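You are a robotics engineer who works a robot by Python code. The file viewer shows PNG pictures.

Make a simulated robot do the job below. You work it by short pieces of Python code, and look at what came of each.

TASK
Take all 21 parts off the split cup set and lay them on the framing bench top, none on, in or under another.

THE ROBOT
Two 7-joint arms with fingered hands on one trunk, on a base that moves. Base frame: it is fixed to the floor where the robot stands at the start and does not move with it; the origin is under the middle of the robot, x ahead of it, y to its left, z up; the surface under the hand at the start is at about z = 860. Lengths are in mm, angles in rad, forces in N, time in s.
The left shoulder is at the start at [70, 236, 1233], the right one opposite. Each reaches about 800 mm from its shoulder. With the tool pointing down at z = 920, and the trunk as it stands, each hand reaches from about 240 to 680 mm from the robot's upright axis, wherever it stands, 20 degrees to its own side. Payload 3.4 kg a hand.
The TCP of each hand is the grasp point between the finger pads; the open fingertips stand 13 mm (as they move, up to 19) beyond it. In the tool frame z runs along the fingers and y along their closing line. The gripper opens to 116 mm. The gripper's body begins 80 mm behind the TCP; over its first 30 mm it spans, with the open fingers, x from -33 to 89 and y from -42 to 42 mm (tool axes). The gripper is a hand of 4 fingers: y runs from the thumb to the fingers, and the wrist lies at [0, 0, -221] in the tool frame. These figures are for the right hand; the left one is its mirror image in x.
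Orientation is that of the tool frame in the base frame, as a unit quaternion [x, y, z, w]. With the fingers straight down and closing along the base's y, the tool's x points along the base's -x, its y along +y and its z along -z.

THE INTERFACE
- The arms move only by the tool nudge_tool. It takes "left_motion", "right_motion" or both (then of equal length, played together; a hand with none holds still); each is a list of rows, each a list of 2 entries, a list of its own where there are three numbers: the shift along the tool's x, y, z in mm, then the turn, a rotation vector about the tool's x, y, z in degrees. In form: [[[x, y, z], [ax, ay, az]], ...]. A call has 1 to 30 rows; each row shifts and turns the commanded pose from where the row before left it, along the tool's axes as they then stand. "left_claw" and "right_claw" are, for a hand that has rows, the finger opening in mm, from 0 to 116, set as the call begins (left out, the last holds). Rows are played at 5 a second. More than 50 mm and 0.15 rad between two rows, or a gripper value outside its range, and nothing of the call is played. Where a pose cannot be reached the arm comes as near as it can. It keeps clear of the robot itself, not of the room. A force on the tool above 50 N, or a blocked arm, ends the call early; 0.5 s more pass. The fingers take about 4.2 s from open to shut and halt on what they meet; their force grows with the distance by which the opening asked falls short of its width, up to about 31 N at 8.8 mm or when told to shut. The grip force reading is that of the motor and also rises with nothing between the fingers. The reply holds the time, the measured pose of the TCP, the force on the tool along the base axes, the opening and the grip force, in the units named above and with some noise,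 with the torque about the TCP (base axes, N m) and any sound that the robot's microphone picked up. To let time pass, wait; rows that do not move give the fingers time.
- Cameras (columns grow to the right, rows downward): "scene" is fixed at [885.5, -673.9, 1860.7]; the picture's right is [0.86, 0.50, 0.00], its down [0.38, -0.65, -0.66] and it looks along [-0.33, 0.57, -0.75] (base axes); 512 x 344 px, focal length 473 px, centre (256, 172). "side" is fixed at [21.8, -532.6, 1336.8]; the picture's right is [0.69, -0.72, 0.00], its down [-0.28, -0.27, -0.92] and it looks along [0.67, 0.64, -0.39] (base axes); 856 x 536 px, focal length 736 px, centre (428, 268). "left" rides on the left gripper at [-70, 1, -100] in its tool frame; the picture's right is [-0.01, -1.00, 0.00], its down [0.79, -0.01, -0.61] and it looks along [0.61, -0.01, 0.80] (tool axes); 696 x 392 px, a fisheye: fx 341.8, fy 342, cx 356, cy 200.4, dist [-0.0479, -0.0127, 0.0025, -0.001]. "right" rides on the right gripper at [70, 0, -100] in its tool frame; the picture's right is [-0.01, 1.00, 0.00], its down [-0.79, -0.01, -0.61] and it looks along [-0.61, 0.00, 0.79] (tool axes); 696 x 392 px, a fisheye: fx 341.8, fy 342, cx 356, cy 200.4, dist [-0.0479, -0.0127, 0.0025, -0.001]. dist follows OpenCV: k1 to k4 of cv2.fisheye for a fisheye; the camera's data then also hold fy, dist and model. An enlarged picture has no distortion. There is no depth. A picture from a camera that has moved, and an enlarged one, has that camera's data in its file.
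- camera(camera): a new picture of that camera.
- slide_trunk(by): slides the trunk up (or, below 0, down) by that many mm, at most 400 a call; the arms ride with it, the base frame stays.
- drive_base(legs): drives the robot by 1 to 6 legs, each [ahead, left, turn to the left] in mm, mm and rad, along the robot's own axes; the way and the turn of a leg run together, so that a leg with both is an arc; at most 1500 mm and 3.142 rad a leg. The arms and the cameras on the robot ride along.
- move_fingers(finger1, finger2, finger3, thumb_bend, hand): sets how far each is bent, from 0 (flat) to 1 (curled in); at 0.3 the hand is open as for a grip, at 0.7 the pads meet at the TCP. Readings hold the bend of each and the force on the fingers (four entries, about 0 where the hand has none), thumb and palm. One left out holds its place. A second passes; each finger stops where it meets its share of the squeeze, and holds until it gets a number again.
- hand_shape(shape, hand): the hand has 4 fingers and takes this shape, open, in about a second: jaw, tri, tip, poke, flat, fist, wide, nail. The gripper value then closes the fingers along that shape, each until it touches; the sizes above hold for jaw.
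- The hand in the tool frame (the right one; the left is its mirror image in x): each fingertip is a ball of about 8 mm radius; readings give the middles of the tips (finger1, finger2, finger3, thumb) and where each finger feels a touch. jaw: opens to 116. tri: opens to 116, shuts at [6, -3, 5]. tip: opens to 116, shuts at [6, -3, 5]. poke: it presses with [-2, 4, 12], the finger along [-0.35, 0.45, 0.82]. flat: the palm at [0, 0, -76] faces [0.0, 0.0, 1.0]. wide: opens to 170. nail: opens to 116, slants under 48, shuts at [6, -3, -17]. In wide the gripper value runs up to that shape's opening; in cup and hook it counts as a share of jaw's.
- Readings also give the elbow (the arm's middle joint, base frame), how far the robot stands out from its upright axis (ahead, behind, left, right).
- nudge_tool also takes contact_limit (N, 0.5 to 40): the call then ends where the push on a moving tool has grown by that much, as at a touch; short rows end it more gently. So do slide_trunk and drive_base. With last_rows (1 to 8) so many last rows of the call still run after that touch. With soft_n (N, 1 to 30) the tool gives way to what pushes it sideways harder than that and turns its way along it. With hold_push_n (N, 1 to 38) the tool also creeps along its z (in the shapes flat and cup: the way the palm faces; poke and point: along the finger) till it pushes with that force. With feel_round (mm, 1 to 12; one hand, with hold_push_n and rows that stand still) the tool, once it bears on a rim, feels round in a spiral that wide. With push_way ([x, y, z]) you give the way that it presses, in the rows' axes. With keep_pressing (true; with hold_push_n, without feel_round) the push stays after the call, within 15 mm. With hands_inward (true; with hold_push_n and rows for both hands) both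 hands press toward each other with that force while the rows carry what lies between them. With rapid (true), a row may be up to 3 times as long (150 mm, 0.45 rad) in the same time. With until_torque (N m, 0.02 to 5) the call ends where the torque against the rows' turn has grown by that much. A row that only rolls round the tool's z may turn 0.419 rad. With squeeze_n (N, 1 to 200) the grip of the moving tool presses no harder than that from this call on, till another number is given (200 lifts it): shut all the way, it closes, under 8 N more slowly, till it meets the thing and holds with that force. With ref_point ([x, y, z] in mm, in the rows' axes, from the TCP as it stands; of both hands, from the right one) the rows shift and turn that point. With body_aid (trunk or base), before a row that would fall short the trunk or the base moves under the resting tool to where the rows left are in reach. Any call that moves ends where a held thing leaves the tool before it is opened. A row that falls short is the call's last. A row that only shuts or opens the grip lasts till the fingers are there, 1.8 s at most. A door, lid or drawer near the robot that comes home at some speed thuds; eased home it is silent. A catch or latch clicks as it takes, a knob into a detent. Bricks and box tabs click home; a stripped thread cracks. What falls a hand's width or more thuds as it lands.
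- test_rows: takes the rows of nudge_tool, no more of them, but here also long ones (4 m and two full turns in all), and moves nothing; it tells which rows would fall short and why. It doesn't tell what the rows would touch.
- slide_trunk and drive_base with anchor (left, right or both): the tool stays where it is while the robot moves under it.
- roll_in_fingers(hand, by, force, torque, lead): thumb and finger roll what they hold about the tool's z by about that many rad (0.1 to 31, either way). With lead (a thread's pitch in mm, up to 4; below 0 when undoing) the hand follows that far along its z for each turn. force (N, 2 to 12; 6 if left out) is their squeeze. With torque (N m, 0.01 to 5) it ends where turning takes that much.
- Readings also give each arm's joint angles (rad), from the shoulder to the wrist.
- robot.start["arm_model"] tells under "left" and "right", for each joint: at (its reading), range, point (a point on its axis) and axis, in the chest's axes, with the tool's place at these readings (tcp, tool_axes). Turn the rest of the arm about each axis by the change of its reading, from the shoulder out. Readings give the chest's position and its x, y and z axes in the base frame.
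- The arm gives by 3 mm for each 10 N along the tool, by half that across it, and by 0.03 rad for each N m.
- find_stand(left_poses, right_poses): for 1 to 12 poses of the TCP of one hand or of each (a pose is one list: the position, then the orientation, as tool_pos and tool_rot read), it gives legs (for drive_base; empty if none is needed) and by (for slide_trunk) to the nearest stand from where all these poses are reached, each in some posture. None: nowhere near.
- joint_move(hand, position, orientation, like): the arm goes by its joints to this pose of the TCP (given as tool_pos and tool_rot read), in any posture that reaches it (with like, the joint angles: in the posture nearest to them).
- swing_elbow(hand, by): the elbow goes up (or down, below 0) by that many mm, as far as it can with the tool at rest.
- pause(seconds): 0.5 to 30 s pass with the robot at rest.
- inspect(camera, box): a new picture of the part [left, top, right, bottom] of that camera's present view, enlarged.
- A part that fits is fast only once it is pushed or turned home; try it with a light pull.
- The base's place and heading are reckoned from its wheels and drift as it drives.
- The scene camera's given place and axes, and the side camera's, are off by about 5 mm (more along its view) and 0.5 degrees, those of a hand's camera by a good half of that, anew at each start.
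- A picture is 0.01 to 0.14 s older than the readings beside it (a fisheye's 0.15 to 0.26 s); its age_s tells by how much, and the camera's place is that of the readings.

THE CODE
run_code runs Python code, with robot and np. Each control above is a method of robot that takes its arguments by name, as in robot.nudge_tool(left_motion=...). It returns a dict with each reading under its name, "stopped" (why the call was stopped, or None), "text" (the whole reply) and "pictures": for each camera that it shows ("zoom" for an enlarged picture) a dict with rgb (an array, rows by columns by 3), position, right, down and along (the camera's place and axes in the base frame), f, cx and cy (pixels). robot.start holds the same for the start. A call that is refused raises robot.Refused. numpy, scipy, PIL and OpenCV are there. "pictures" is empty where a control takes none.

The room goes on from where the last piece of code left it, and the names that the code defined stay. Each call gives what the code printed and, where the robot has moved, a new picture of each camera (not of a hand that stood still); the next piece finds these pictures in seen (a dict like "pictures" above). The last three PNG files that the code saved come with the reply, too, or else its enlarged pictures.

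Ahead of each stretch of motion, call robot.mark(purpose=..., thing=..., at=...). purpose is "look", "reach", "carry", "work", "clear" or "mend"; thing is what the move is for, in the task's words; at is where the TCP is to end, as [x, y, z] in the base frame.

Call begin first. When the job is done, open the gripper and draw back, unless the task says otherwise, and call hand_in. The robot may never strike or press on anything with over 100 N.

Request:
begin()

```text
The code runs in /workdir/runs/start0.
time_s: 0.0
left_tool_pos: [558.7, 105.7, 1151.8]
left_tool_rot: [0.0, 1.0, 0.0, -0.001]
left_contact_force: [1.5, -0.2, 1.0]
left_ft_torque: [-0.01, 0.02, -0.03]
left_opening: 116.0
left_grasp_force: 0.1
left_shape: jaw
left_bend: [0.3, 0.3, 0.3, 0.3]
left_finger forces: [0.0, 0.1, 0.1, 0.0, 0.0, 0.0]
left_fingertips: [[-19.1, 65.8, 4.6], [18.3, 65.9, 5.1], [19.0, -66.4, 4.4], [-19.6, -65.8, 5.2]]
left_joint angles: [1.819, 0.326, -1.506, 1.096, -1.424, 1.803, -0.773]
left_elbow: [331.2, 297.2, 1300.4]
right_tool_pos: [433.5, -214.6, 1201.2]
right_tool_rot: [0.001, 1.0, 0.0, 0.0]
right_contact_force: [0.3, 0.1, 0.6]
right_ft_torque: [-0.03, -0.01, 0.05]
right_opening: 115.8
right_grasp_force: 0.1
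right_shape: jaw
right_bend: [0.3, 0.3, 0.3, 0.3]
right_finger forces: [0.0, 0.0, 0.0, 0.0, 0.0, 0.0]
right_fingertips: [[18.3, 66.6, 4.6], [-19.3, 65.7, 4.4], [-19.3, -66.5, 4.9], [18.8, -66.0, 4.3]]
right_joint angles: [-0.356, 2.532, 0.616, 1.784, -0.703, 1.429, 2.203]
right_elbow: [172.8, -377.9, 1442.7]
trunk travel left (down, up): [-740.0, 200.0]
robot x, y, heading: [2.0, 3.5, -0.002]
stands out: [655.0, 263.0, 363.0, 456.0]
chest position: [4.3, -0.4, 1234.0]
chest axes: [[1.0, 0.0, -0.003], [0.0, 1.0, 0.0004], [0.003, -0.0004, 1.0]]
at 0 s; pictures: scene, right, left, side
```

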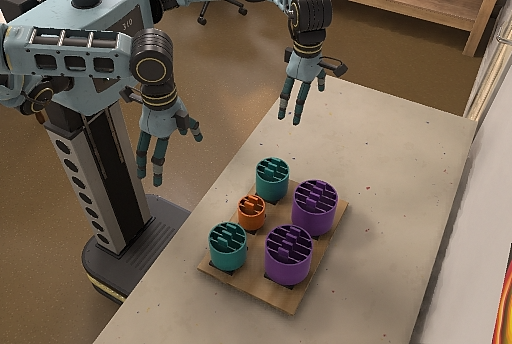

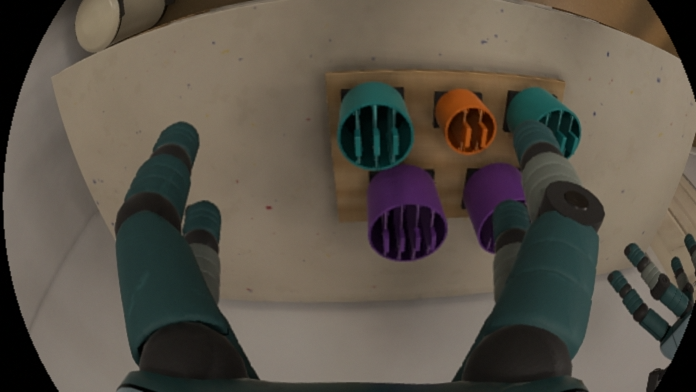

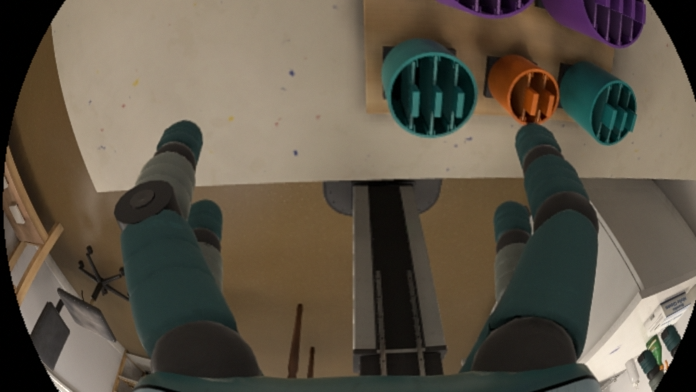

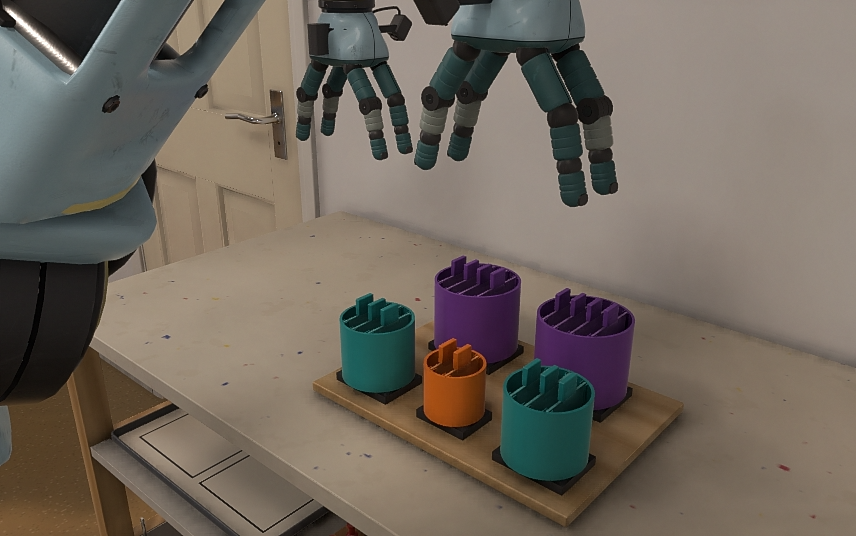

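```python
from PIL import Image
import cv2
print(robot.start.keys())
print(robot.start['arm_model'])
r=robot.inspect(camera='side',box=[300,230,700,530]); Image.fromarray(r['pictures']['zoom']['rgb']).save('a.png'); print(r['text'], r['pictures']['zoom']['rgb'].shape)
r=robot.inspect(camera='scene',box=[185,140,365,320]); Image.fromarray(r['pictures']['zoom']['rgb']).save('b.png'); print(r['text'], r['pictures']['zoom']['rgb'].shape)
r=robot.inspect(camera='right',box=[310,60,600,280]); Image.fromarray(r['pictures']['zoom']['rgb']).save('c.png'); print(r['text'], r['pictures']['zoom']['rgb'].shape)
print({k:v for k,v in r['pictures']['zoom'].items() if k!='rgb'})
```

```text
dict_keys(['stopped', 'text', 'time_s', 'left_tool_pos', 'left_tool_rot', 'left_contact_force', 'left_ft_torque', 'left_opening', 'left_grasp_force', 'left_shape', 'left_bend', 'left_finger forces', 'left_fingertips', 'left_joint angles', 'left_elbow', 'right_tool_pos', 'right_tool_rot', 'right_contact_force', 'right_ft_torque', 'right_opening', 'right_grasp_force', 'right_shape', 'right_bend', 'right_finger forces', 'right_fingertips', 'right_joint angles', 'right_elbow', 'trunk travel left (down, up)', 'robot x, y, heading', 'stands out', 'chest position', 'chest axes', 'pictures', 'arm_model'])
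{'left': {'at': [1.81898, 0.32603, -1.50709, 1.09676, -1.42419, 1.80275, -0.77388], 'range': [[-1.15192, 2.96706], [-0.40143, 2.56563], [-2.56563, 2.56563], [0.03491, 2.51327], [-2.86234, 2.86234], [-2.00713, 2.00713], [-3.00197, 3.00197]], 'point': [[66.3, 169.7, 0.2], [66.3, 236.6, 0.2], [141.6, 262.9, 19.5], [325.7, 297.2, 68.6], [411.4, 250.2, 95.4], [551.8, 106.9, 143.6], [552.0, 106.8, 88.6]], 'axis': [[0.0, -1.0, 0.0004], [-0.2485, 0.0004, 0.9686], [-0.9176, -0.3205, -0.2352], [0.2677, -0.0608, -0.9616], [-0.6803, 0.6948, -0.2333], [0.714, 0.7001, 0.0027], [-0.0044, 0.0006, 1.0]], 'slides': [False, False, False, False, False, False, False], 'tcp': [552.7, 106.7, -77.9], 'tool_axes': [[-1.0, -0.0016, -0.0044], [-0.0016, 1.0, -0.0006], [0.0044, -0.0006, -1.0]]}, 'right': {'at': [-0.35675, 2.53195, 0.61558, 1.78373, -0.70372, 1.4296, 2.20261], 'range': [[-1.15192, 2.96706], [-0.40143, 2.56563], [-2.56563, 2.56563], [0.03491, 2.51327], [-2.86234, 2.86234], [-2.00713, 2.00713], [-3.00197, 3.00197]], 'point': [[66.3, -168.7, 0.4], [66.3, -235.6, 0.4], [89.6, -282.5, 63.5], [169.3, -378.5, 211.6], [260.3, -335.0, 220.1], [425.5, -214.5, 192.0], [425.9, -214.5, 137.0]], 'axis': [[0.0, -1.0, 0.0004], [-0.9381, 0.0002, 0.3465], [0.2841, -0.5723, 0.7693], [-0.3797, 0.6696, 0.6383], [0.8005, 0.5837, -0.1361], [-0.5895, 0.8077, -0.0037], [0.006, -0.0002, -1.0]], 'slides': [False, False, False, False, False, False, False], 'tcp': [426.8, -214.6, -29.4], 'tool_axes': [[-1.0, 0.0013, -0.006], [0.0013, 1.0, -0.0002], [0.006, -0.0002, -1.0]]}}
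1.79 times; it has an f, cx and cy of its own (536, 856, 3)
1.91 times; it has an f, cx and cy of its own (344, 512, 3)
1.77 times; it has an f, cx and cy of its own (696, 696, 3)
{'position': array([ 364.7, -215.8, 1300.7]), 'right': array([ 9.300e-03,  9.999e-01, -5.000e-04]), 'down': array([ 0.795 , -0.0071,  0.6065]), 'along': array([ 0.6065, -0.006 , -0.7951]), 'f': 605.0, 'cx': 87.7, 'cy': 430.6, 'age_s': 0.22}
at 0 s; pictures: a.png, b.png, c.png
```

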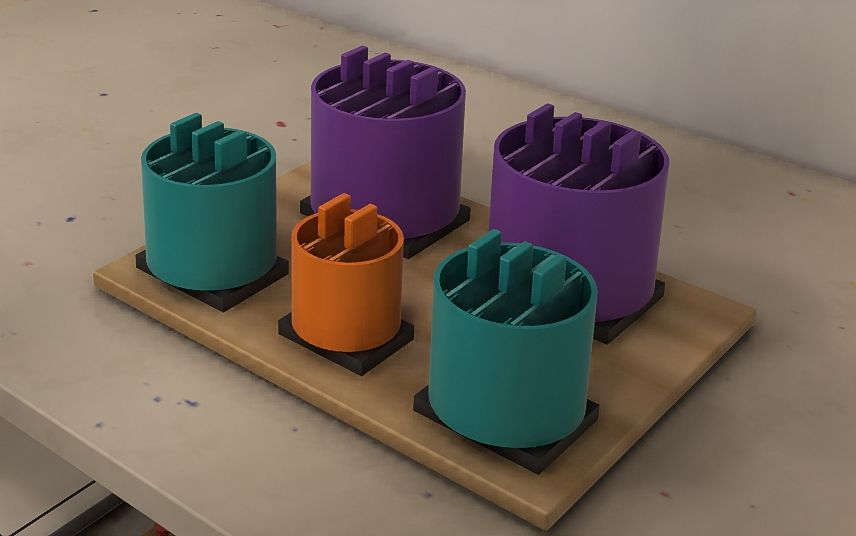

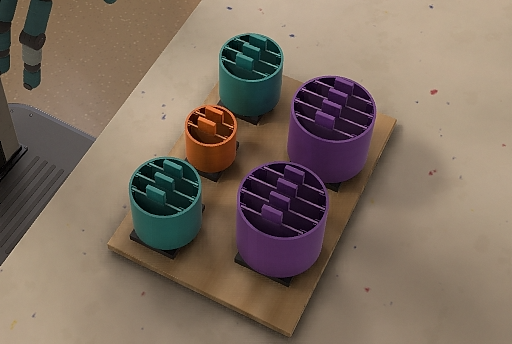

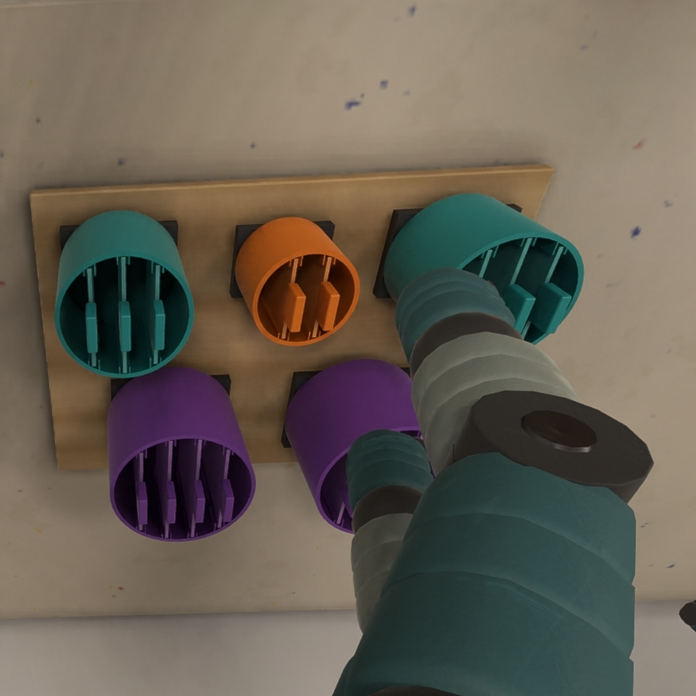

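```python
Z={}
def zoom(name,cam,box):
    r=robot.inspect(camera=cam,box=box); p=r['pictures']['zoom']; Z[name]=p
    Image.fromarray(p['rgb']).save(name+'.png'); print(name,r['text'],p['rgb'].shape)
    return p
zoom('s1','side',[485,350,615,500])
zoom('s2','side',[400,325,510,445])
zoom('l1','left',[370,20,500,150])
```

```text
s1 3.57 times; it has an f, cx and cy of its own (536, 856, 3)
s2 4.47 times; it has an f, cx and cy of its own (536, 856, 3)
l1 4.07 times; it has an f, cx and cy of its own (696, 696, 3)
at 0 s; pictures: s1.png, s2.png, l1.png
```

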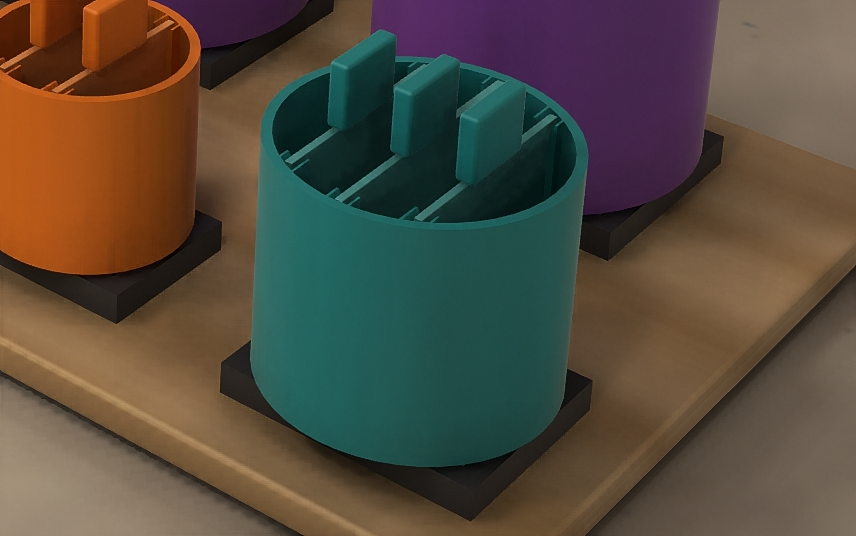

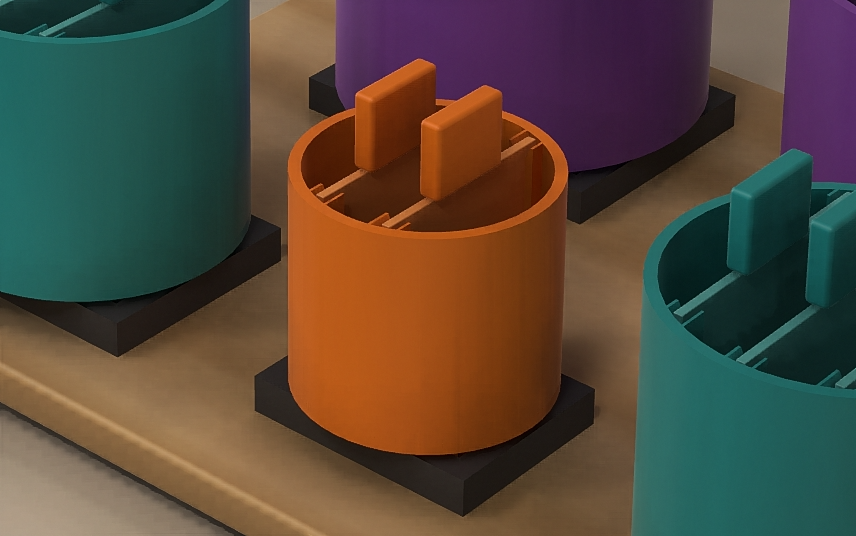

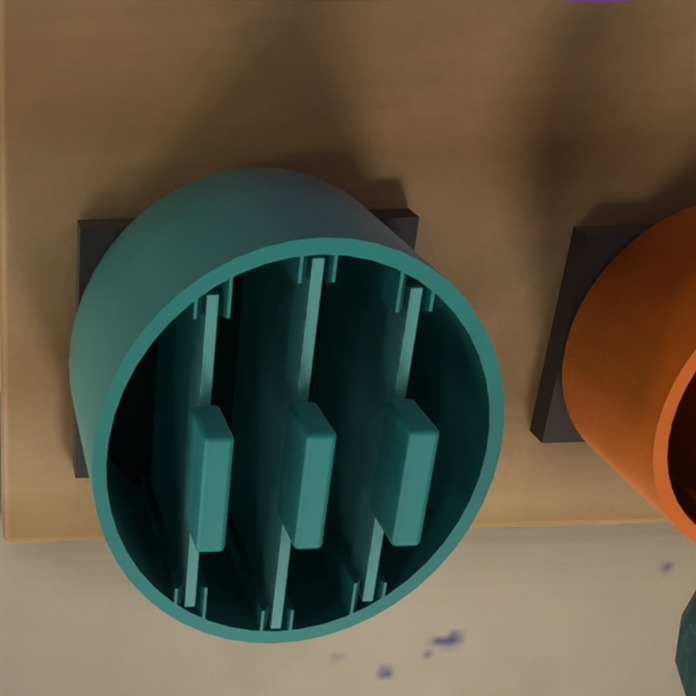

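```python
zoom('s3','side',[320,280,440,410])
zoom('s4','side',[415,245,540,375])
zoom('s5','side',[520,280,650,425])
```

```text
s3 4.12 times; it has an f, cx and cy of its own (536, 856, 3)
s4 4.12 times; it has an f, cx and cy of its own (536, 856, 3)
s5 3.70 times; it has an f, cx and cy of its own (536, 856, 3)
at 0 s; pictures: s3.png, s4.png, s5.png
```

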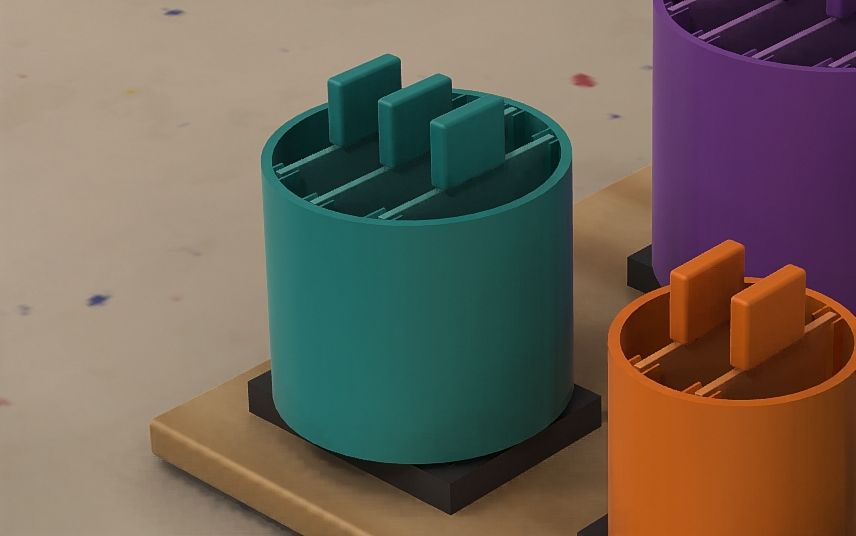

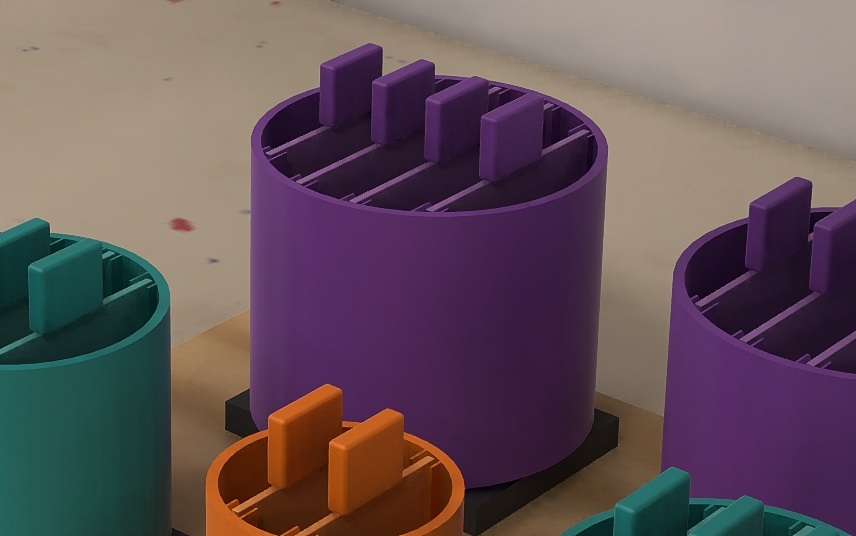

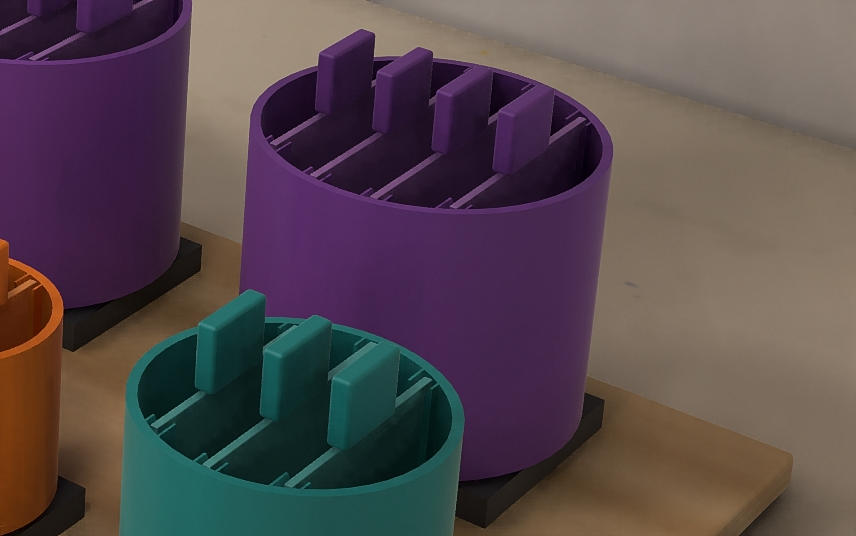

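```python
zoom('r1','right',[325,70,435,180])
zoom('r2','right',[350,155,465,270])
zoom('l2','left',[480,30,650,160])
```

```text
r1 5.75 times; it has an f, cx and cy of its own (696, 696, 3)
r2 5.73 times; it has an f, cx and cy of its own (696, 696, 3)
l2 1.71 times; it has an f, cx and cy of its own (696, 696, 3)
at 0 s; pictures: r1.png, r2.png, l2.png
```

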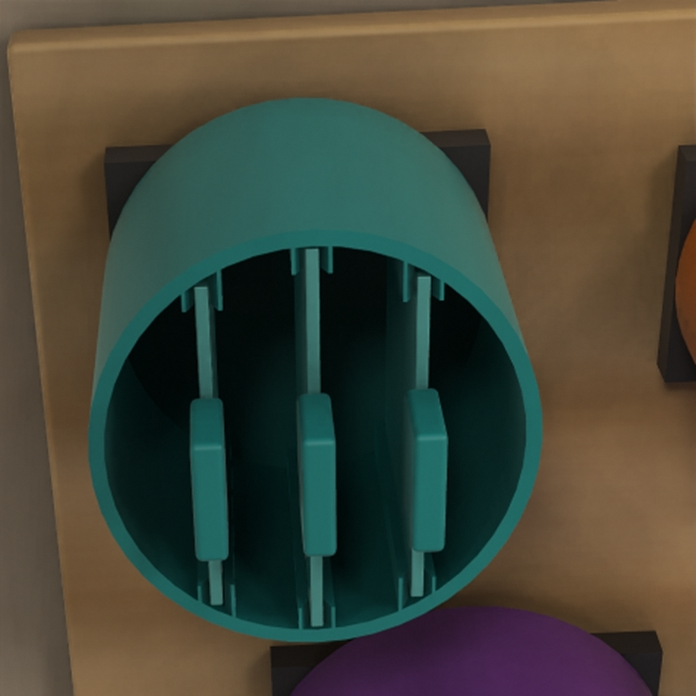

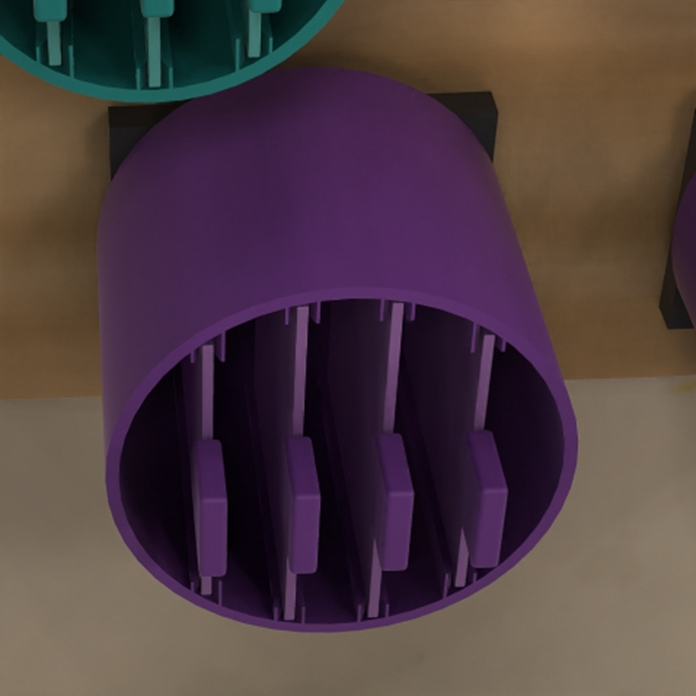

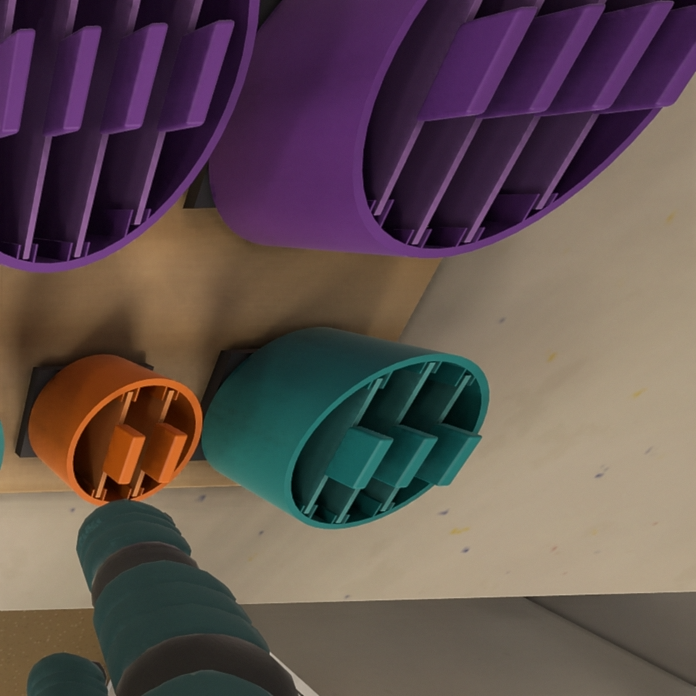

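```python
from scipy.spatial.transform import Rotation as Rot
from scipy.optimize import least_squares
np.set_printoptions(precision=2,suppress=True,linewidth=160)
def ray(p,u,v):
    if 'dist' in p and p.get('model','')!='':
        K=np.array([[p['f'],0,p['cx']],[0,p.get('fy',p['f']),p['cy']],[0,0,1.]])
        xy=cv2.fisheye.undistortPoints(np.array([[[u,v]]],float),K,np.array(p['dist'],float))[0,0]
    else: xy=[(u-p['cx'])/p['f'],(v-p['cy'])/p['f']]
    d=np.array(p['right'])*xy[0]+np.array(p['down'])*xy[1]+np.array(p['along'])
    return np.array(p['position'],float),d/np.linalg.norm(d)
def proj(p,P):
    P=np.atleast_2d(np.array(P,float))-np.array(p['position'])
    c=np.stack([P@np.array(p['right']),P@np.array(p['down']),P@np.array(p['along'])],1)
    if 'dist' in p and p.get('model','')!='':
        r=np.hypot(c[:,0],c[:,1]); th=np.arctan2(r,c[:,2]); k=p['dist']
        td=th*(1+k[0]*th**2+k[1]*th**4+k[2]*th**6+k[3]*th**8)
        return np.stack([p['cx']+p['f']*td*c[:,0]/r,p['cy']+p.get('fy',p['f'])*td*c[:,1]/r],1)
    return np.stack([p['cx']+p['f']*c[:,0]/c[:,2],p['cy']+p['f']*c[:,1]/c[:,2]],1)
def tri(obs):
    A=np.zeros((3,3));b=np.zeros(3);R=[]
    for p,u,v in obs:
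        o,d=ray(p,u,v);M=np.eye(3)-np.outer(d,d);A+=M;b+=M@o;R.append((M,o))
    X=np.linalg.solve(A,b)
    return X,[round(float(np.linalg.norm(M@(X-o))),1) for M,o in R]
def onz(p,u,v,z):
    o,d=ray(p,u,v);return o+d*(z-o[2])/d[2]
S0=robot.start['pictures']
print({k:v for k,v in S0['right'].items() if k!='rgb'})
print({k:v for k,v in S0['side'].items() if k!='rgb'})
print('TR')
for a,b in [((362,47),(430,493)),((426,72),(319,499)),((492,97),(211,503))]:
    print(tri([(Z['s1'],*a),(Z['r1'],*b)]))
print('PR')
for a,b in [((347,41),(490,528)),((405,60),(398,531)),((466,81),(307,534)),((526,100),(215,537))]:
    print(tri([(Z['s5'],*a),(Z['r2'],*b)]))
print('TL')
for a,b in [((365,67),(215,495)),((415,87),(314,491)),((468,109),(414,488))]:
    print(tri([(Z['s3'],*a),(Z['l1'],*b)]))
zoom('c1','scene',[200,190,275,280])
zoom('c2','scene',[255,170,345,295])
zoom('c3','scene',[245,148,345,240])
```

```text
{'position': array([ 364.7, -215.8, 1300.7]), 'right': array([ 0.01,  1.  , -0.  ]), 'down': array([ 0.8 , -0.01,  0.61]), 'along': array([ 0.61, -0.01, -0.8 ]), 'f': 341.8, 'cx': 356.0, 'cy': 200.4, 'fy': 342.0, 'dist': array([-0.05, -0.01,  0.  , -0.  ]), 'model': 'fisheye', 'age_s': 0.22}
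{'position': array([  21.8, -532.6, 1336.8]), 'right': array([ 0.69, -0.72,  0.  ]), 'down': array([-0.28, -0.27, -0.92]), 'along': array([ 0.67,  0.64, -0.39]), 'f': 736.3, 'cx': 428.0, 'cy': 268.0, 'age_s': 0.104}
TR
(array([ 538.83, -174.99,  976.28]), [0.8, 0.8])
(array([ 539.73, -195.39,  976.46]), [0.7, 0.7])
(array([ 540.38, -215.49,  976.81]), [0.9, 0.9])
PR
(array([ 674.29, -118.37,  990.08]), [0.8, 0.8])
(array([ 675.3 , -138.58,  989.81]), [0.8, 0.8])
(array([ 677.4 , -158.53,  988.57]), [0.9, 0.9])
(array([ 677.26, -179.01,  989.28]), [0.7, 0.7])
TL
(array([526.79,  53.01, 978.52]), [0.8, 0.8])
(array([527.73,  33.32, 978.42]), [0.7, 0.7])
(array([528.54,  13.21, 978.09]), [0.9, 0.9])
c1 3.82 times; it has an f, cx and cy of its own (344, 512, 3)
c2 2.75 times; it has an f, cx and cy of its own (344, 512, 3)
c3 3.74 times; it has an f, cx and cy of its own (344, 512, 3)
at 0 s; pictures: c1.png, c2.png, c3.png
```

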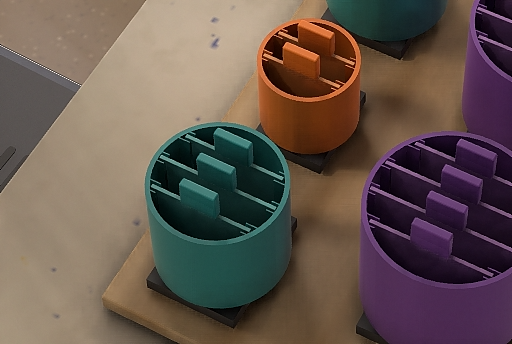

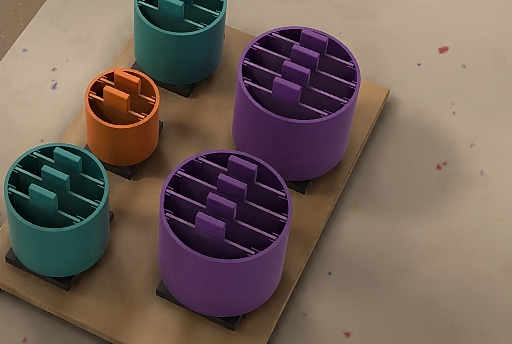

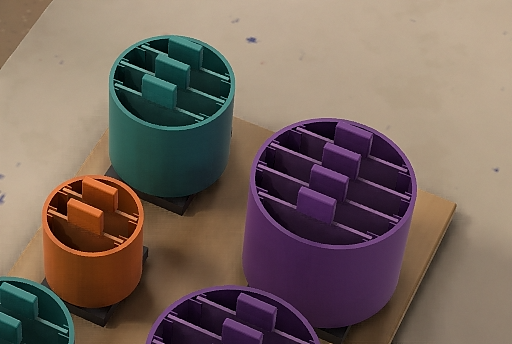

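```python
zoom('r3','right',[425,80,510,165])
zoom('l3','left',[478,45,568,130])
zoom('c4','scene',[0,0,512,344])
Image.fromarray(S0['scene']['rgb']).resize((1536,1032),Image.BICUBIC).save('c4.png')
```

```text
r3 6.51 times; it has an f, cx and cy of its own (696, 696, 3)
l3 4.60 times; it has an f, cx and cy of its own (696, 696, 3)
c4 1.00 times; it has an f, cx and cy of its own (344, 512, 3)
at 0 s; pictures: r3.png, l3.png, c4.png
```

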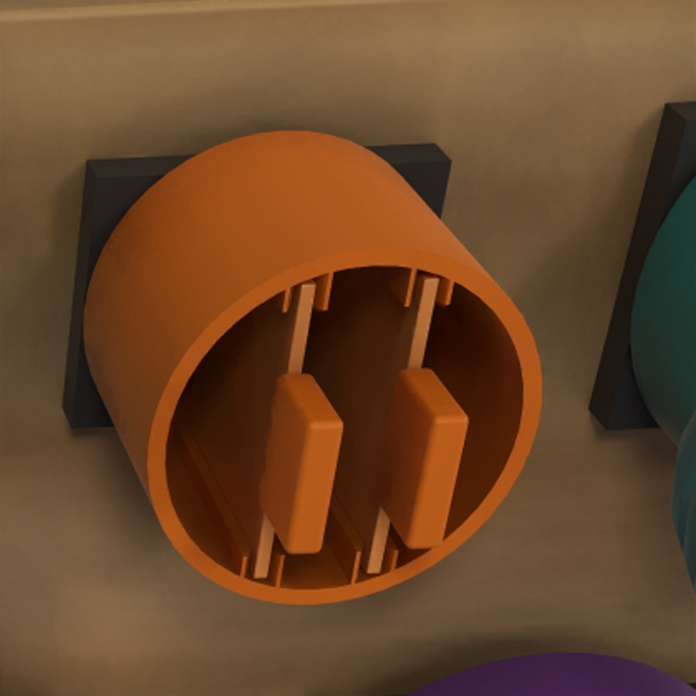

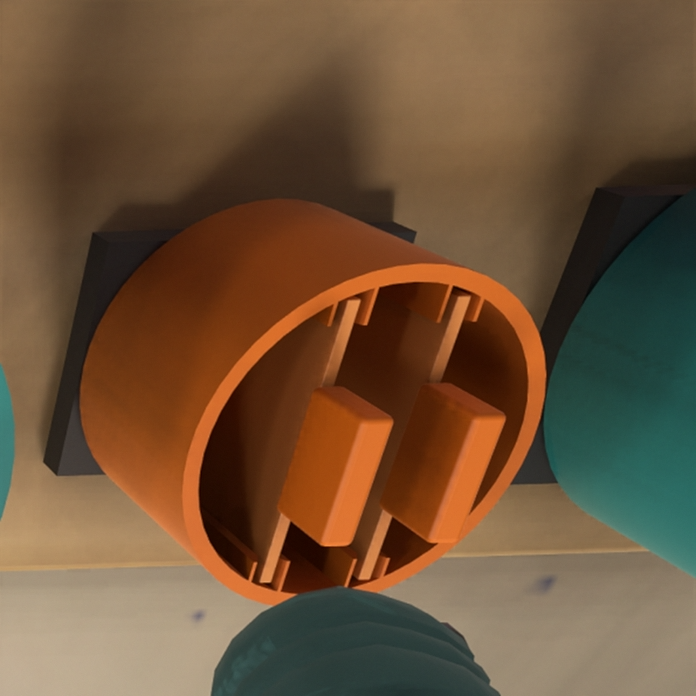

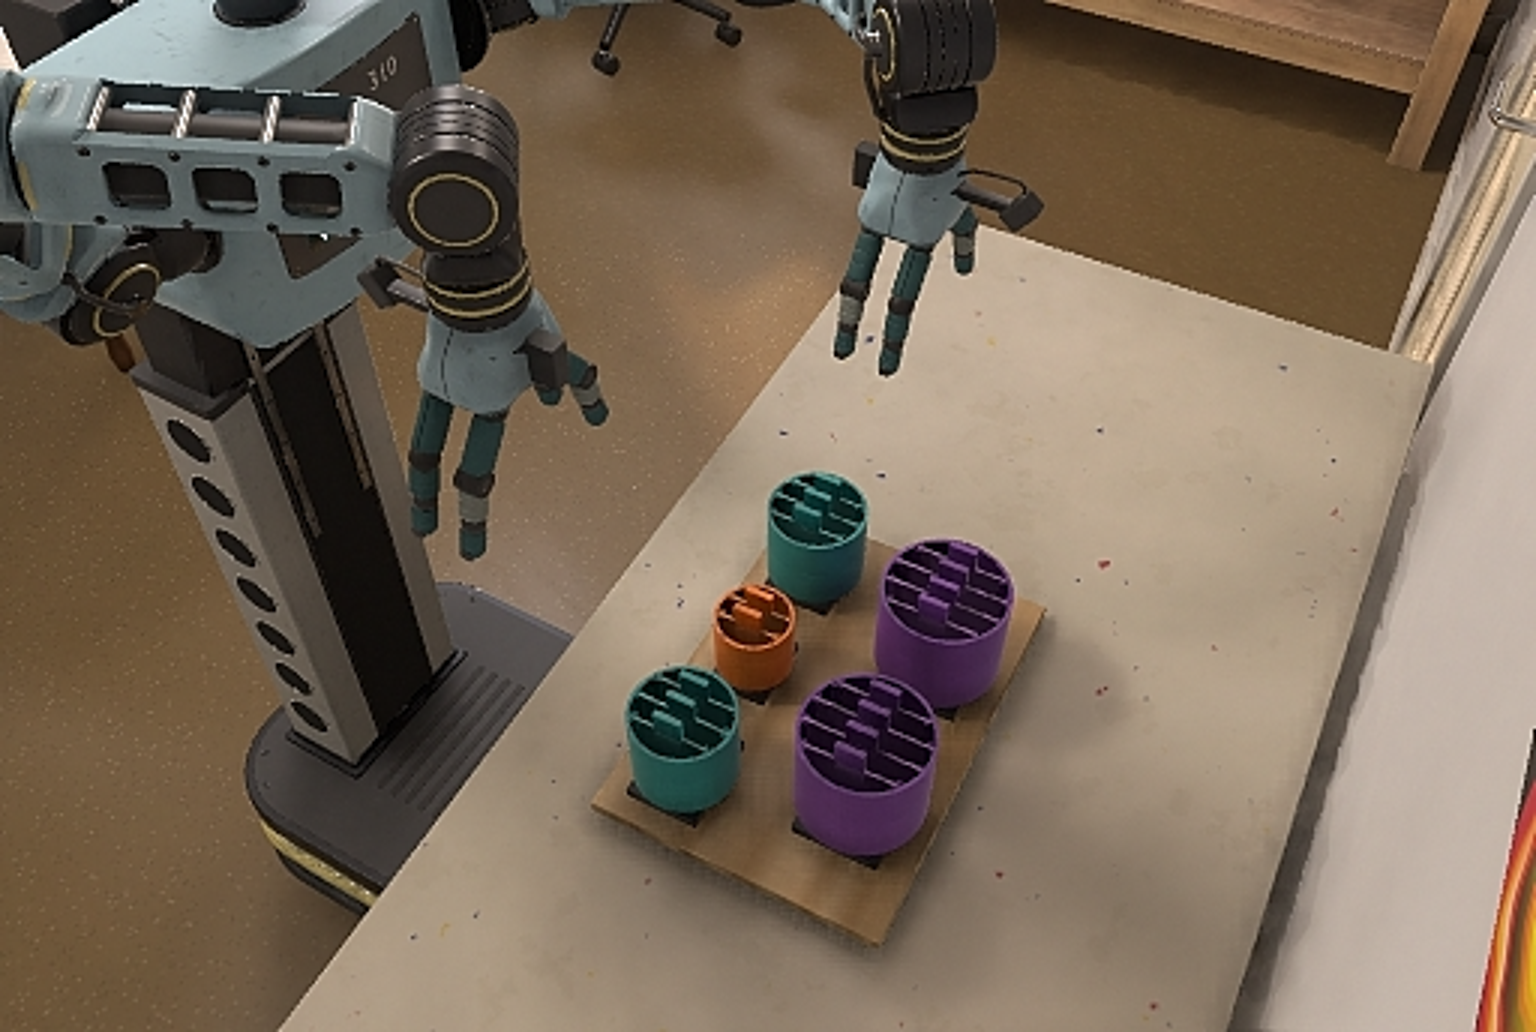

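```python
def tips_world(r,h):
    R=Rot.from_quat(r[h+'_tool_rot']).as_matrix(); return np.array(r[h+'_tool_pos'])+np.array(r[h+'_fingertips'])@R.T
def overlay(p,pts,name,rad=None,scale=1):
    im=cv2.resize(p['rgb'].copy(),None,fx=scale,fy=scale,interpolation=cv2.INTER_CUBIC)
    for P,uv in zip(pts,proj(p,pts)):
        rr=3 if rad is None else rad*p['f']/((P-p['position'])@p['along'])*scale
        cv2.circle(im,(int(uv[0]*scale*16),int(uv[1]*scale*16)),int(rr*16),(255,255,0),1,cv2.LINE_AA,4)
    Image.fromarray(im).save(name)
T=np.vstack([tips_world(robot.start,'left'),tips_world(robot.start,'right')])
p=zoom('f1','side',[400,60,630,215]); overlay(p,T,'f1.png',8)
p=zoom('f2','side',[285,50,425,170]); overlay(p,T,'f2.png',8)
overlay(S0['right'],T,'f3.png',8,2)
```

```text
f1 3.46 times; it has an f, cx and cy of its own (536, 856, 3)
f2 4.47 times; it has an f, cx and cy of its own (536, 856, 3)
at 0 s; pictures: f1.png, f2.png, f3.png
```

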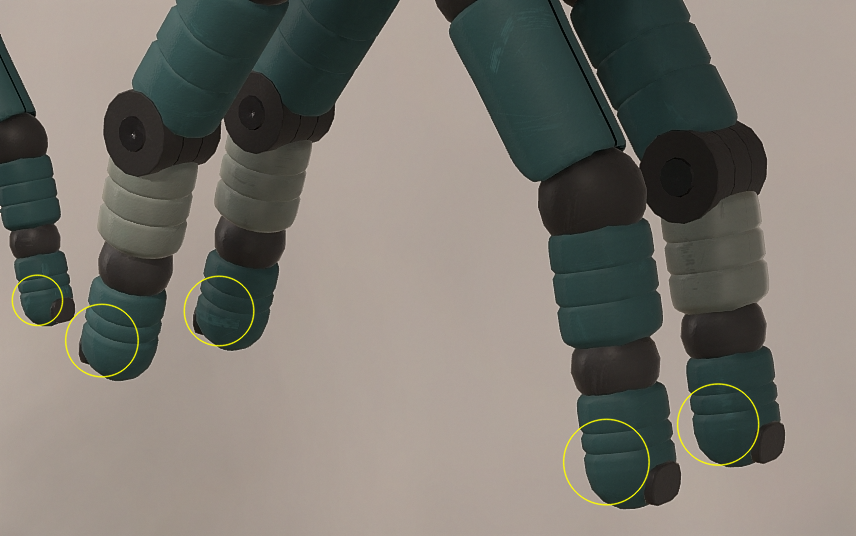

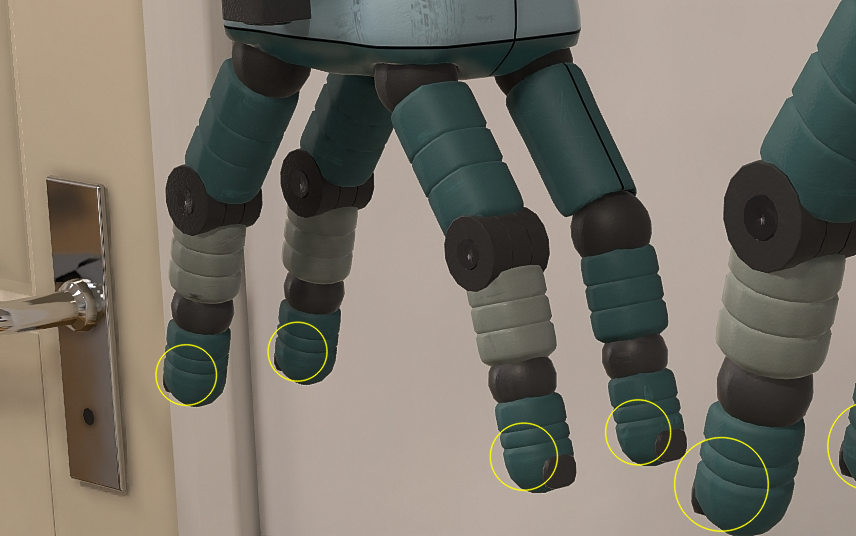

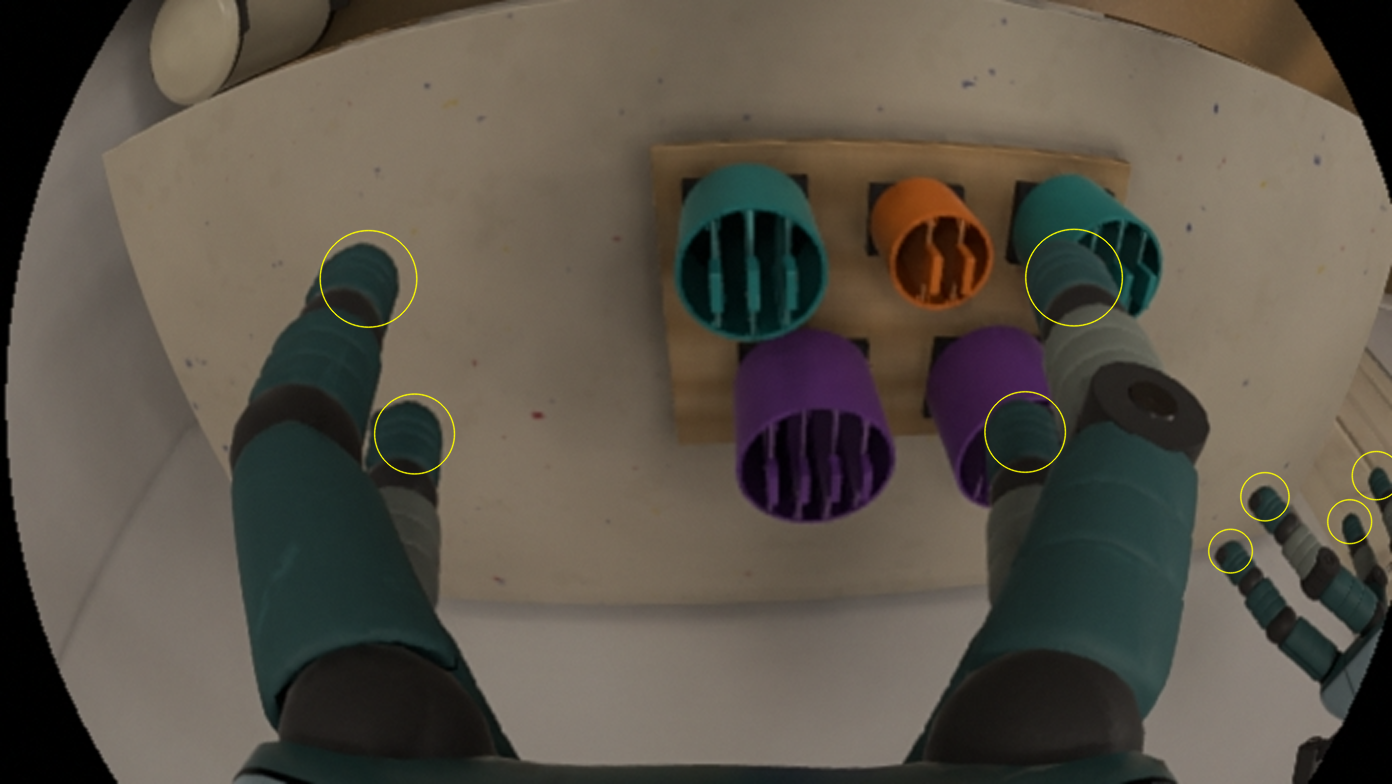

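```python
Z['R0']=S0['right'];Z['L0']=S0['left'];Z['S0']=S0['side'];Z['C0']=S0['scene']
camof=lambda n:{'s':'side','f':'side','r':'right','l':'left','c':'scene'}[n[0].lower()]
OB={
'TR1':dict(s1=(362,47),r1=(430,493),c1=(234,137),l2=(372,460)),
'TR2':dict(s1=(426,72),r1=(319,499),c1=(216,162),l2=(418,461)),
'TR3':dict(s1=(492,97),r1=(211,503),c1=(199,188),l2=(462,461)),
'O1':dict(s2=(396,78),r3=(440,485),l3=(358,482),c1=(316,29),c3=(99,182)),
'O2':dict(s2=(461,104),r3=(316,489),l3=(468,479),c1=(301,50),c3=(84,205)),
'TL1':dict(s3=(365,67),l1=(215,495),c3=(185,42)),
'TL2':dict(s3=(415,87),l1=(314,491),c3=(172,60)),
'TL3':dict(s3=(468,109),l1=(414,488),c3=(159,81)),
'PL1':dict(s4=(351,55),c3=(353,129),l2=(17,81)),
'PL2':dict(s4=(403,71),c3=(341,149),l2=(82,79)),
'PL3':dict(s4=(456,89),c3=(329,172),l2=(145,76)),
'PL4':dict(s4=(512,106),c3=(317,195),l2=(209,73)),
'PR1':dict(s5=(347,41),r2=(490,528),c2=(243,160),c1=(477,147),l2=(497,61)),
'PR2':dict(s5=(405,60),r2=(398,531),c2=(232,179),c1=(463,173),l2=(565,56)),
'PR3':dict(s5=(466,81),r2=(307,534),c2=(221,199),c1=(448,200),l2=(631,54)),
'PR4':dict(s5=(526,100),r2=(215,537),c2=(210,218),c1=(432,226)),
'O1n':dict(r3=(431,279),l3=(265,583),s2=(317,198)),'O1f':dict(r3=(373,572),l3=(353,299)),
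'O2n':dict(r3=(308,283),l3=(364,579),s2=(385,226)),'O2f':dict(r3=(260,577),l3=(464,294),s2=(532,139)),
'TR3n':dict(r1=(201,288),s1=(418,219)),'TR3f':dict(r1=(216,603),s1=(553,116),l2=(469,376)),
'TR2n':dict(r1=(312,250),s1=(337,201),l2=(337,523)),'TR2f':dict(r1=(317,626),l2=(433,363)),
'TR1n':dict(r1=(423,277),s1=(288,163),l2=(307,516)),'TR1f':dict(r1=(417,596),l2=(380,378)),
'os_nl_b':dict(r3=(436,144),l3=(44,464),s2=(255,411)),'os_nl_t':dict(r3=(451,162),l3=(57,476),s2=(255,375)),
'os_nr_b':dict(r3=(87,160),s2=(463,516)),
'os_fr_b':dict(r3=(63,407),l3=(395,222),s2=(593,423),c1=(322,173)),'os_fr_t':dict(r3=(72,429),l3=(416,233),s2=(594,389)),
'b_nl':dict(s3=(151,424),l1=(5,540)),
'b_fr':dict(s5=(793,455),C0=(879/3-.33,941/3-.33),R0=(679/2,443/2)),
'b_nr':dict(r1=(10,50),c1=(102,300)),
'sp1':dict(R0=(968/2-.25,84/2-.25),l1=(447,638),c1=(215,42)),
'sp2':dict(R0=(1317/2-.25,160/2-.25),s3=(174,12),C0=(870/3-.33,339/3-.33),L0=(292,73)),
'sp3':dict(s3=(583,80),c2=(444,49)),
'sp4':dict(R0=(538/2-.25,414/2-.25),S0=(784,467),C0=(1000/3-.33,874/3-.33)),
}
OB['sp2']=dict(R0=(1317/2-.25,160/2-.25),C0=(870/3-.33,339/3-.33))
TL_=tips_world(robot.start,'left');TR_=tips_world(robot.start,'right')
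KN=[('f1',TR_[0],(121,344)),('f1',TR_[1],(233,315)),('f1',TR_[3],(628,466)),('f1',TR_[2],(733,427)),
('f2',TL_[1],(194,377)),('f2',TL_[0],(305,355)),('f2',TL_[2],(536,459)),('f2',TL_[3],(648,434)),
('R0',TR_[3],(181.5,139.5)),('R0',TR_[2],(205.5,216)),('R0',TR_[0],(532.5,139.5)),('R0',TR_[1],(510.5,216)),
('R0',TL_[3],(616,278)),('R0',TL_[2],(633.5,251.5)),
('L0',TL_[0],(183,139)),('L0',TL_[1],(206,215)),('L0',TL_[3],(534,141.5)),('L0',TL_[2],(510.5,217))]
cams=['side','scene','right','left']
def corr(p,x):
    q=dict(p);B=np.stack([p['right'],p['down'],p['along']],1)
    q['position']=np.array(p['position'])+B@x[:3]
    B2=B@Rot.from_rotvec(np.radians(x[3:6])).as_matrix()
    q['right'],q['down'],q['along']=B2.T
    return q
names=list(OB)
X0=np.array([tri([(Z[k],*v) for k,v in OB[n].items()])[0] for n in names])
def res(x,verbose=False):
    C={c:x[6*i:6*i+6] for i,c in enumerate(cams)};X=x[24:].reshape(-1,3);out=[]
    P={k:corr(Z[k],C[camof(k)]) for k in Z}
    for n,Xi in zip(names,X):
        for k,v in OB[n].items():
            e=(proj(P[k],Xi)[0]-v)/(0.7 if k[1]=='0' else 1.5);out+=list(e)
            if verbose and np.abs(e).max()>1.8:print(n,k,e)
    for k,Xi,v in KN:
        s=0.8*Z[k]['f']/np.linalg.norm(Xi-Z[k]['position'])
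        e=(proj(P[k],Xi)[0]-v)/s;out+=list(e)
        if verbose:print('kn',k,e)
    for c in cams:
        s=1 if c in('side','scene') else .6
        out+=list(C[c]/(np.array([4,4,7,.4,.4,.4])*s))
    return np.array(out)
sol=least_squares(res,np.r_[np.zeros(24),X0.ravel()],loss='soft_l1')
res(sol.x,True)
CAL={c:sol.x[6*i:6*i+6] for i,c in enumerate(cams)};print(CAL)
PT=dict(zip(names,sol.x[24:].reshape(-1,3)))
for n in names:print(n,PT[n])
```

```text
TR1 l2 [0.24 1.91]
TR1n l2 [-0.02 -1.89]
sp4 C0 [-108.38   95.53]
kn f1 [-2.3   0.04]
kn f1 [-0.82 -0.42]
kn f1 [-1.21 -0.03]
kn f1 [0.47 0.04]
kn f2 [0.21 0.36]
kn f2 [ 0.37 -0.33]
kn f2 [-0.49  0.11]
kn f2 [0.26 0.08]
kn R0 [-0.04  0.3 ]
kn R0 [-0.57  0.8 ]
kn R0 [0.72 0.11]
kn R0 [-0.37  0.85]
kn R0 [-1.22 -0.35]
kn R0 [-1.47 -1.37]
kn L0 [ 0.03 -0.05]
kn L0 [-0.4   0.35]
kn L0 [-0.34 -0.89]
kn L0 [0.18 1.31]
{'side': array([-1.59, -2.18,  3.48, -0.08, -0.13,  0.22]), 'scene': array([ 0.55, -0.75, -4.46, -0.01,  0.23,  0.52]), 'right': array([ 2.04,  0.39, -0.02,  0.38, -0.26, -0.17]), 'left': array([-1.73,  1.97,  0.45,  0.09,  0.05,  0.2 ])}
TR1 [ 534.34 -174.51  979.13]
TR2 [ 534.93 -194.87  979.92]
TR3 [ 535.56 -214.67  980.25]
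O1 [529.95 -69.72 964.8 ]
O2 [530.59 -89.74 964.9 ]
TL1 [524.96  54.82 980.06]
TL2 [525.85  35.16 980.06]
TL3 [526.58  15.13 979.71]
PL1 [660.18  30.48 993.63]
PL2 [660.74  10.3  994.12]
PL3 [661.65  -9.53 993.69]
PL4 [662.59 -29.52 993.72]
PR1 [ 666.09 -119.25  993.48]
PR2 [ 667.21 -139.28  993.53]
PR3 [ 668.01 -159.4   993.34]
PR4 [ 668.37 -179.27  993.63]
O1n [502.38 -71.01 944.81]
O1f [556.75 -68.74 944.45]
O2n [503.23 -91.02 944.83]
O2f [557.73 -88.8  944.31]
TR3n [ 502.67 -216.25  960.  ]
TR3f [ 568.53 -213.77  959.76]
TR2n [ 495.69 -196.29  959.72]
TR2f [ 573.87 -193.33  960.16]
TR1n [ 500.69 -176.39  960.19]
TR1f [ 567.26 -173.5   959.76]
os_nl_b [503.03 -48.42 875.32]
os_nl_t [503.38 -48.35 885.02]
os_nr_b [ 505.61 -113.87  875.45]
os_fr_b [ 556.21 -111.75  874.91]
os_fr_t [ 556.15 -111.6   884.73]
b_nl [470.56  92.13 873.38]
b_fr [ 731.15 -246.92  873.58]
b_nr [ 485.57 -256.96  871.73]
sp1 [433.52 -45.95 859.2 ]
sp2 [418.12 354.14 855.71]
sp3 [745.37 188.01 857.06]
sp4 [ 709.5  -366.07  861.73]
at 0 s; pictures: none, as the robot has not moved
```

```python
del OB['sp4']['C0']
sol=least_squares(res,sol.x,loss='soft_l1')
CAL={c:sol.x[6*i:6*i+6] for i,c in enumerate(cams)};print(CAL)
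PT=dict(zip(names,sol.x[24:].reshape(-1,3)))
for n in names:print(n,PT[n])
def topdown(p,z=860,xr=(300,1000),yr=(-800,650),s=1.0):
    xs=np.arange(xr[1],xr[0],-1/s);ys=np.arange(yr[1],yr[0],-1/s)
    Y,X=np.meshgrid(ys,xs);P=np.stack([X.ravel(),Y.ravel(),np.full(X.size,z)],1)
    uv=proj(p,P).astype(np.float32)
    uv[((P-p['position'])@p['along'])<1]=-10
    im=cv2.remap(p['rgb'],uv[:,0].reshape(X.shape),uv[:,1].reshape(X.shape),cv2.INTER_CUBIC)
    for x in range(int(np.ceil(xr[0]/100))*100,xr[1]+1,100):
        v=int((xr[1]-x)*s);cv2.line(im,(0,v),(im.shape[1],v),(255,255,255),1);cv2.putText(im,str(x),(2,v-2),0,.45,(255,255,0))
    for y in range(int(np.ceil(yr[0]/100))*100,yr[1]+1,100):
        u=int((yr[1]-y)*s);cv2.line(im,(u,0),(u,im.shape[0]),(255,255,255),1);cv2.putText(im,str(y),(u+2,12),0,.45,(255,255,0))
    return im
Image.fromarray(topdown(corr(S0['scene'],CAL['scene']))).save('t1.png')
Image.fromarray(topdown(corr(S0['right'],CAL['right']),yr=(-1000,650))).save('t2.png')
for nm,k,z,pts in [('TR','r1',960,[(88,447),(543,430),(313,229),(316,642)]),('PR','r2',974,[(106,480),(578,440),(350,286),(330,632)]),('O','r3',945,[(147,470),(543,385),(380,249),(310,605)]),('TL','l1',960,[(93,470),(504,415),(325,238),(272,643)])]:
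    p=corr(Z[k],CAL[camof(k)]);Q=np.array([onz(p,*u,z) for u in pts])[:,:2]
    s=least_squares(lambda c:np.linalg.norm(Q-c[:2],axis=1)-c[2],[*Q.mean(0),40]);print(nm,s.x)
```

```text
{'side': array([-1.84, -2.09,  2.98, -0.08, -0.1 ,  0.21]), 'scene': array([ 0.69, -0.2 , -3.51,  0.01,  0.23,  0.47]), 'right': array([ 2.2 ,  0.4 , -0.13,  0.38, -0.3 , -0.17]), 'left': array([-1.68,  2.05,  0.43,  0.13,  0.04,  0.19])}
TR1 [ 534.49 -174.56  978.91]
TR2 [ 535.07 -194.94  979.72]
TR3 [ 535.7  -214.75  980.04]
O1 [530.04 -69.75 964.65]
O2 [530.7  -89.77 964.74]
TL1 [525.01  54.81 979.91]
TL2 [525.91  35.15 979.9 ]
TL3 [526.64  15.1  979.55]
PL1 [660.3   30.43 993.54]
PL2 [660.85  10.25 994.03]
PL3 [661.77  -9.59 993.6 ]
PL4 [662.71 -29.59 993.63]
PR1 [ 666.22 -119.34  993.41]
PR2 [ 667.34 -139.37  993.44]
PR3 [ 668.15 -159.49  993.25]
PR4 [ 668.53 -179.37  993.54]
O1n [502.47 -71.03 944.63]
O1f [556.87 -68.78 944.29]
O2n [503.32 -91.05 944.65]
O2f [557.84 -88.85 944.14]
TR3n [ 502.75 -216.34  959.8 ]
TR3f [ 568.66 -213.88  959.58]
TR2n [ 495.78 -196.37  959.52]
TR2f [ 573.99 -193.43  960.  ]
TR1n [ 500.78 -176.45  960.  ]
TR1f [ 567.38 -173.59  959.6 ]
os_nl_b [503.14 -48.45 875.06]
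os_nl_t [503.49 -48.38 884.77]
os_nr_b [ 505.71 -113.94  875.2 ]
os_fr_b [ 556.35 -111.83  874.67]
os_fr_t [ 556.29 -111.68  884.49]
b_nl [470.64  92.17 873.11]
b_fr [ 731.32 -247.15  873.48]
b_nr [ 485.62 -257.12  871.5 ]
sp1 [433.64 -45.96 858.94]
sp2 [418.23 353.38 856.02]
sp3 [745.29 187.69 857.1 ]
sp4 [ 708.68 -366.86  862.15]
TR [ 534.95 -194.97   43.09]
PR [ 667.27 -149.74   52.84]
O [530.33 -79.91  33.01]
TL [525.43  34.83  42.9 ]
at 0 s; pictures: t1.png, t2.png
```

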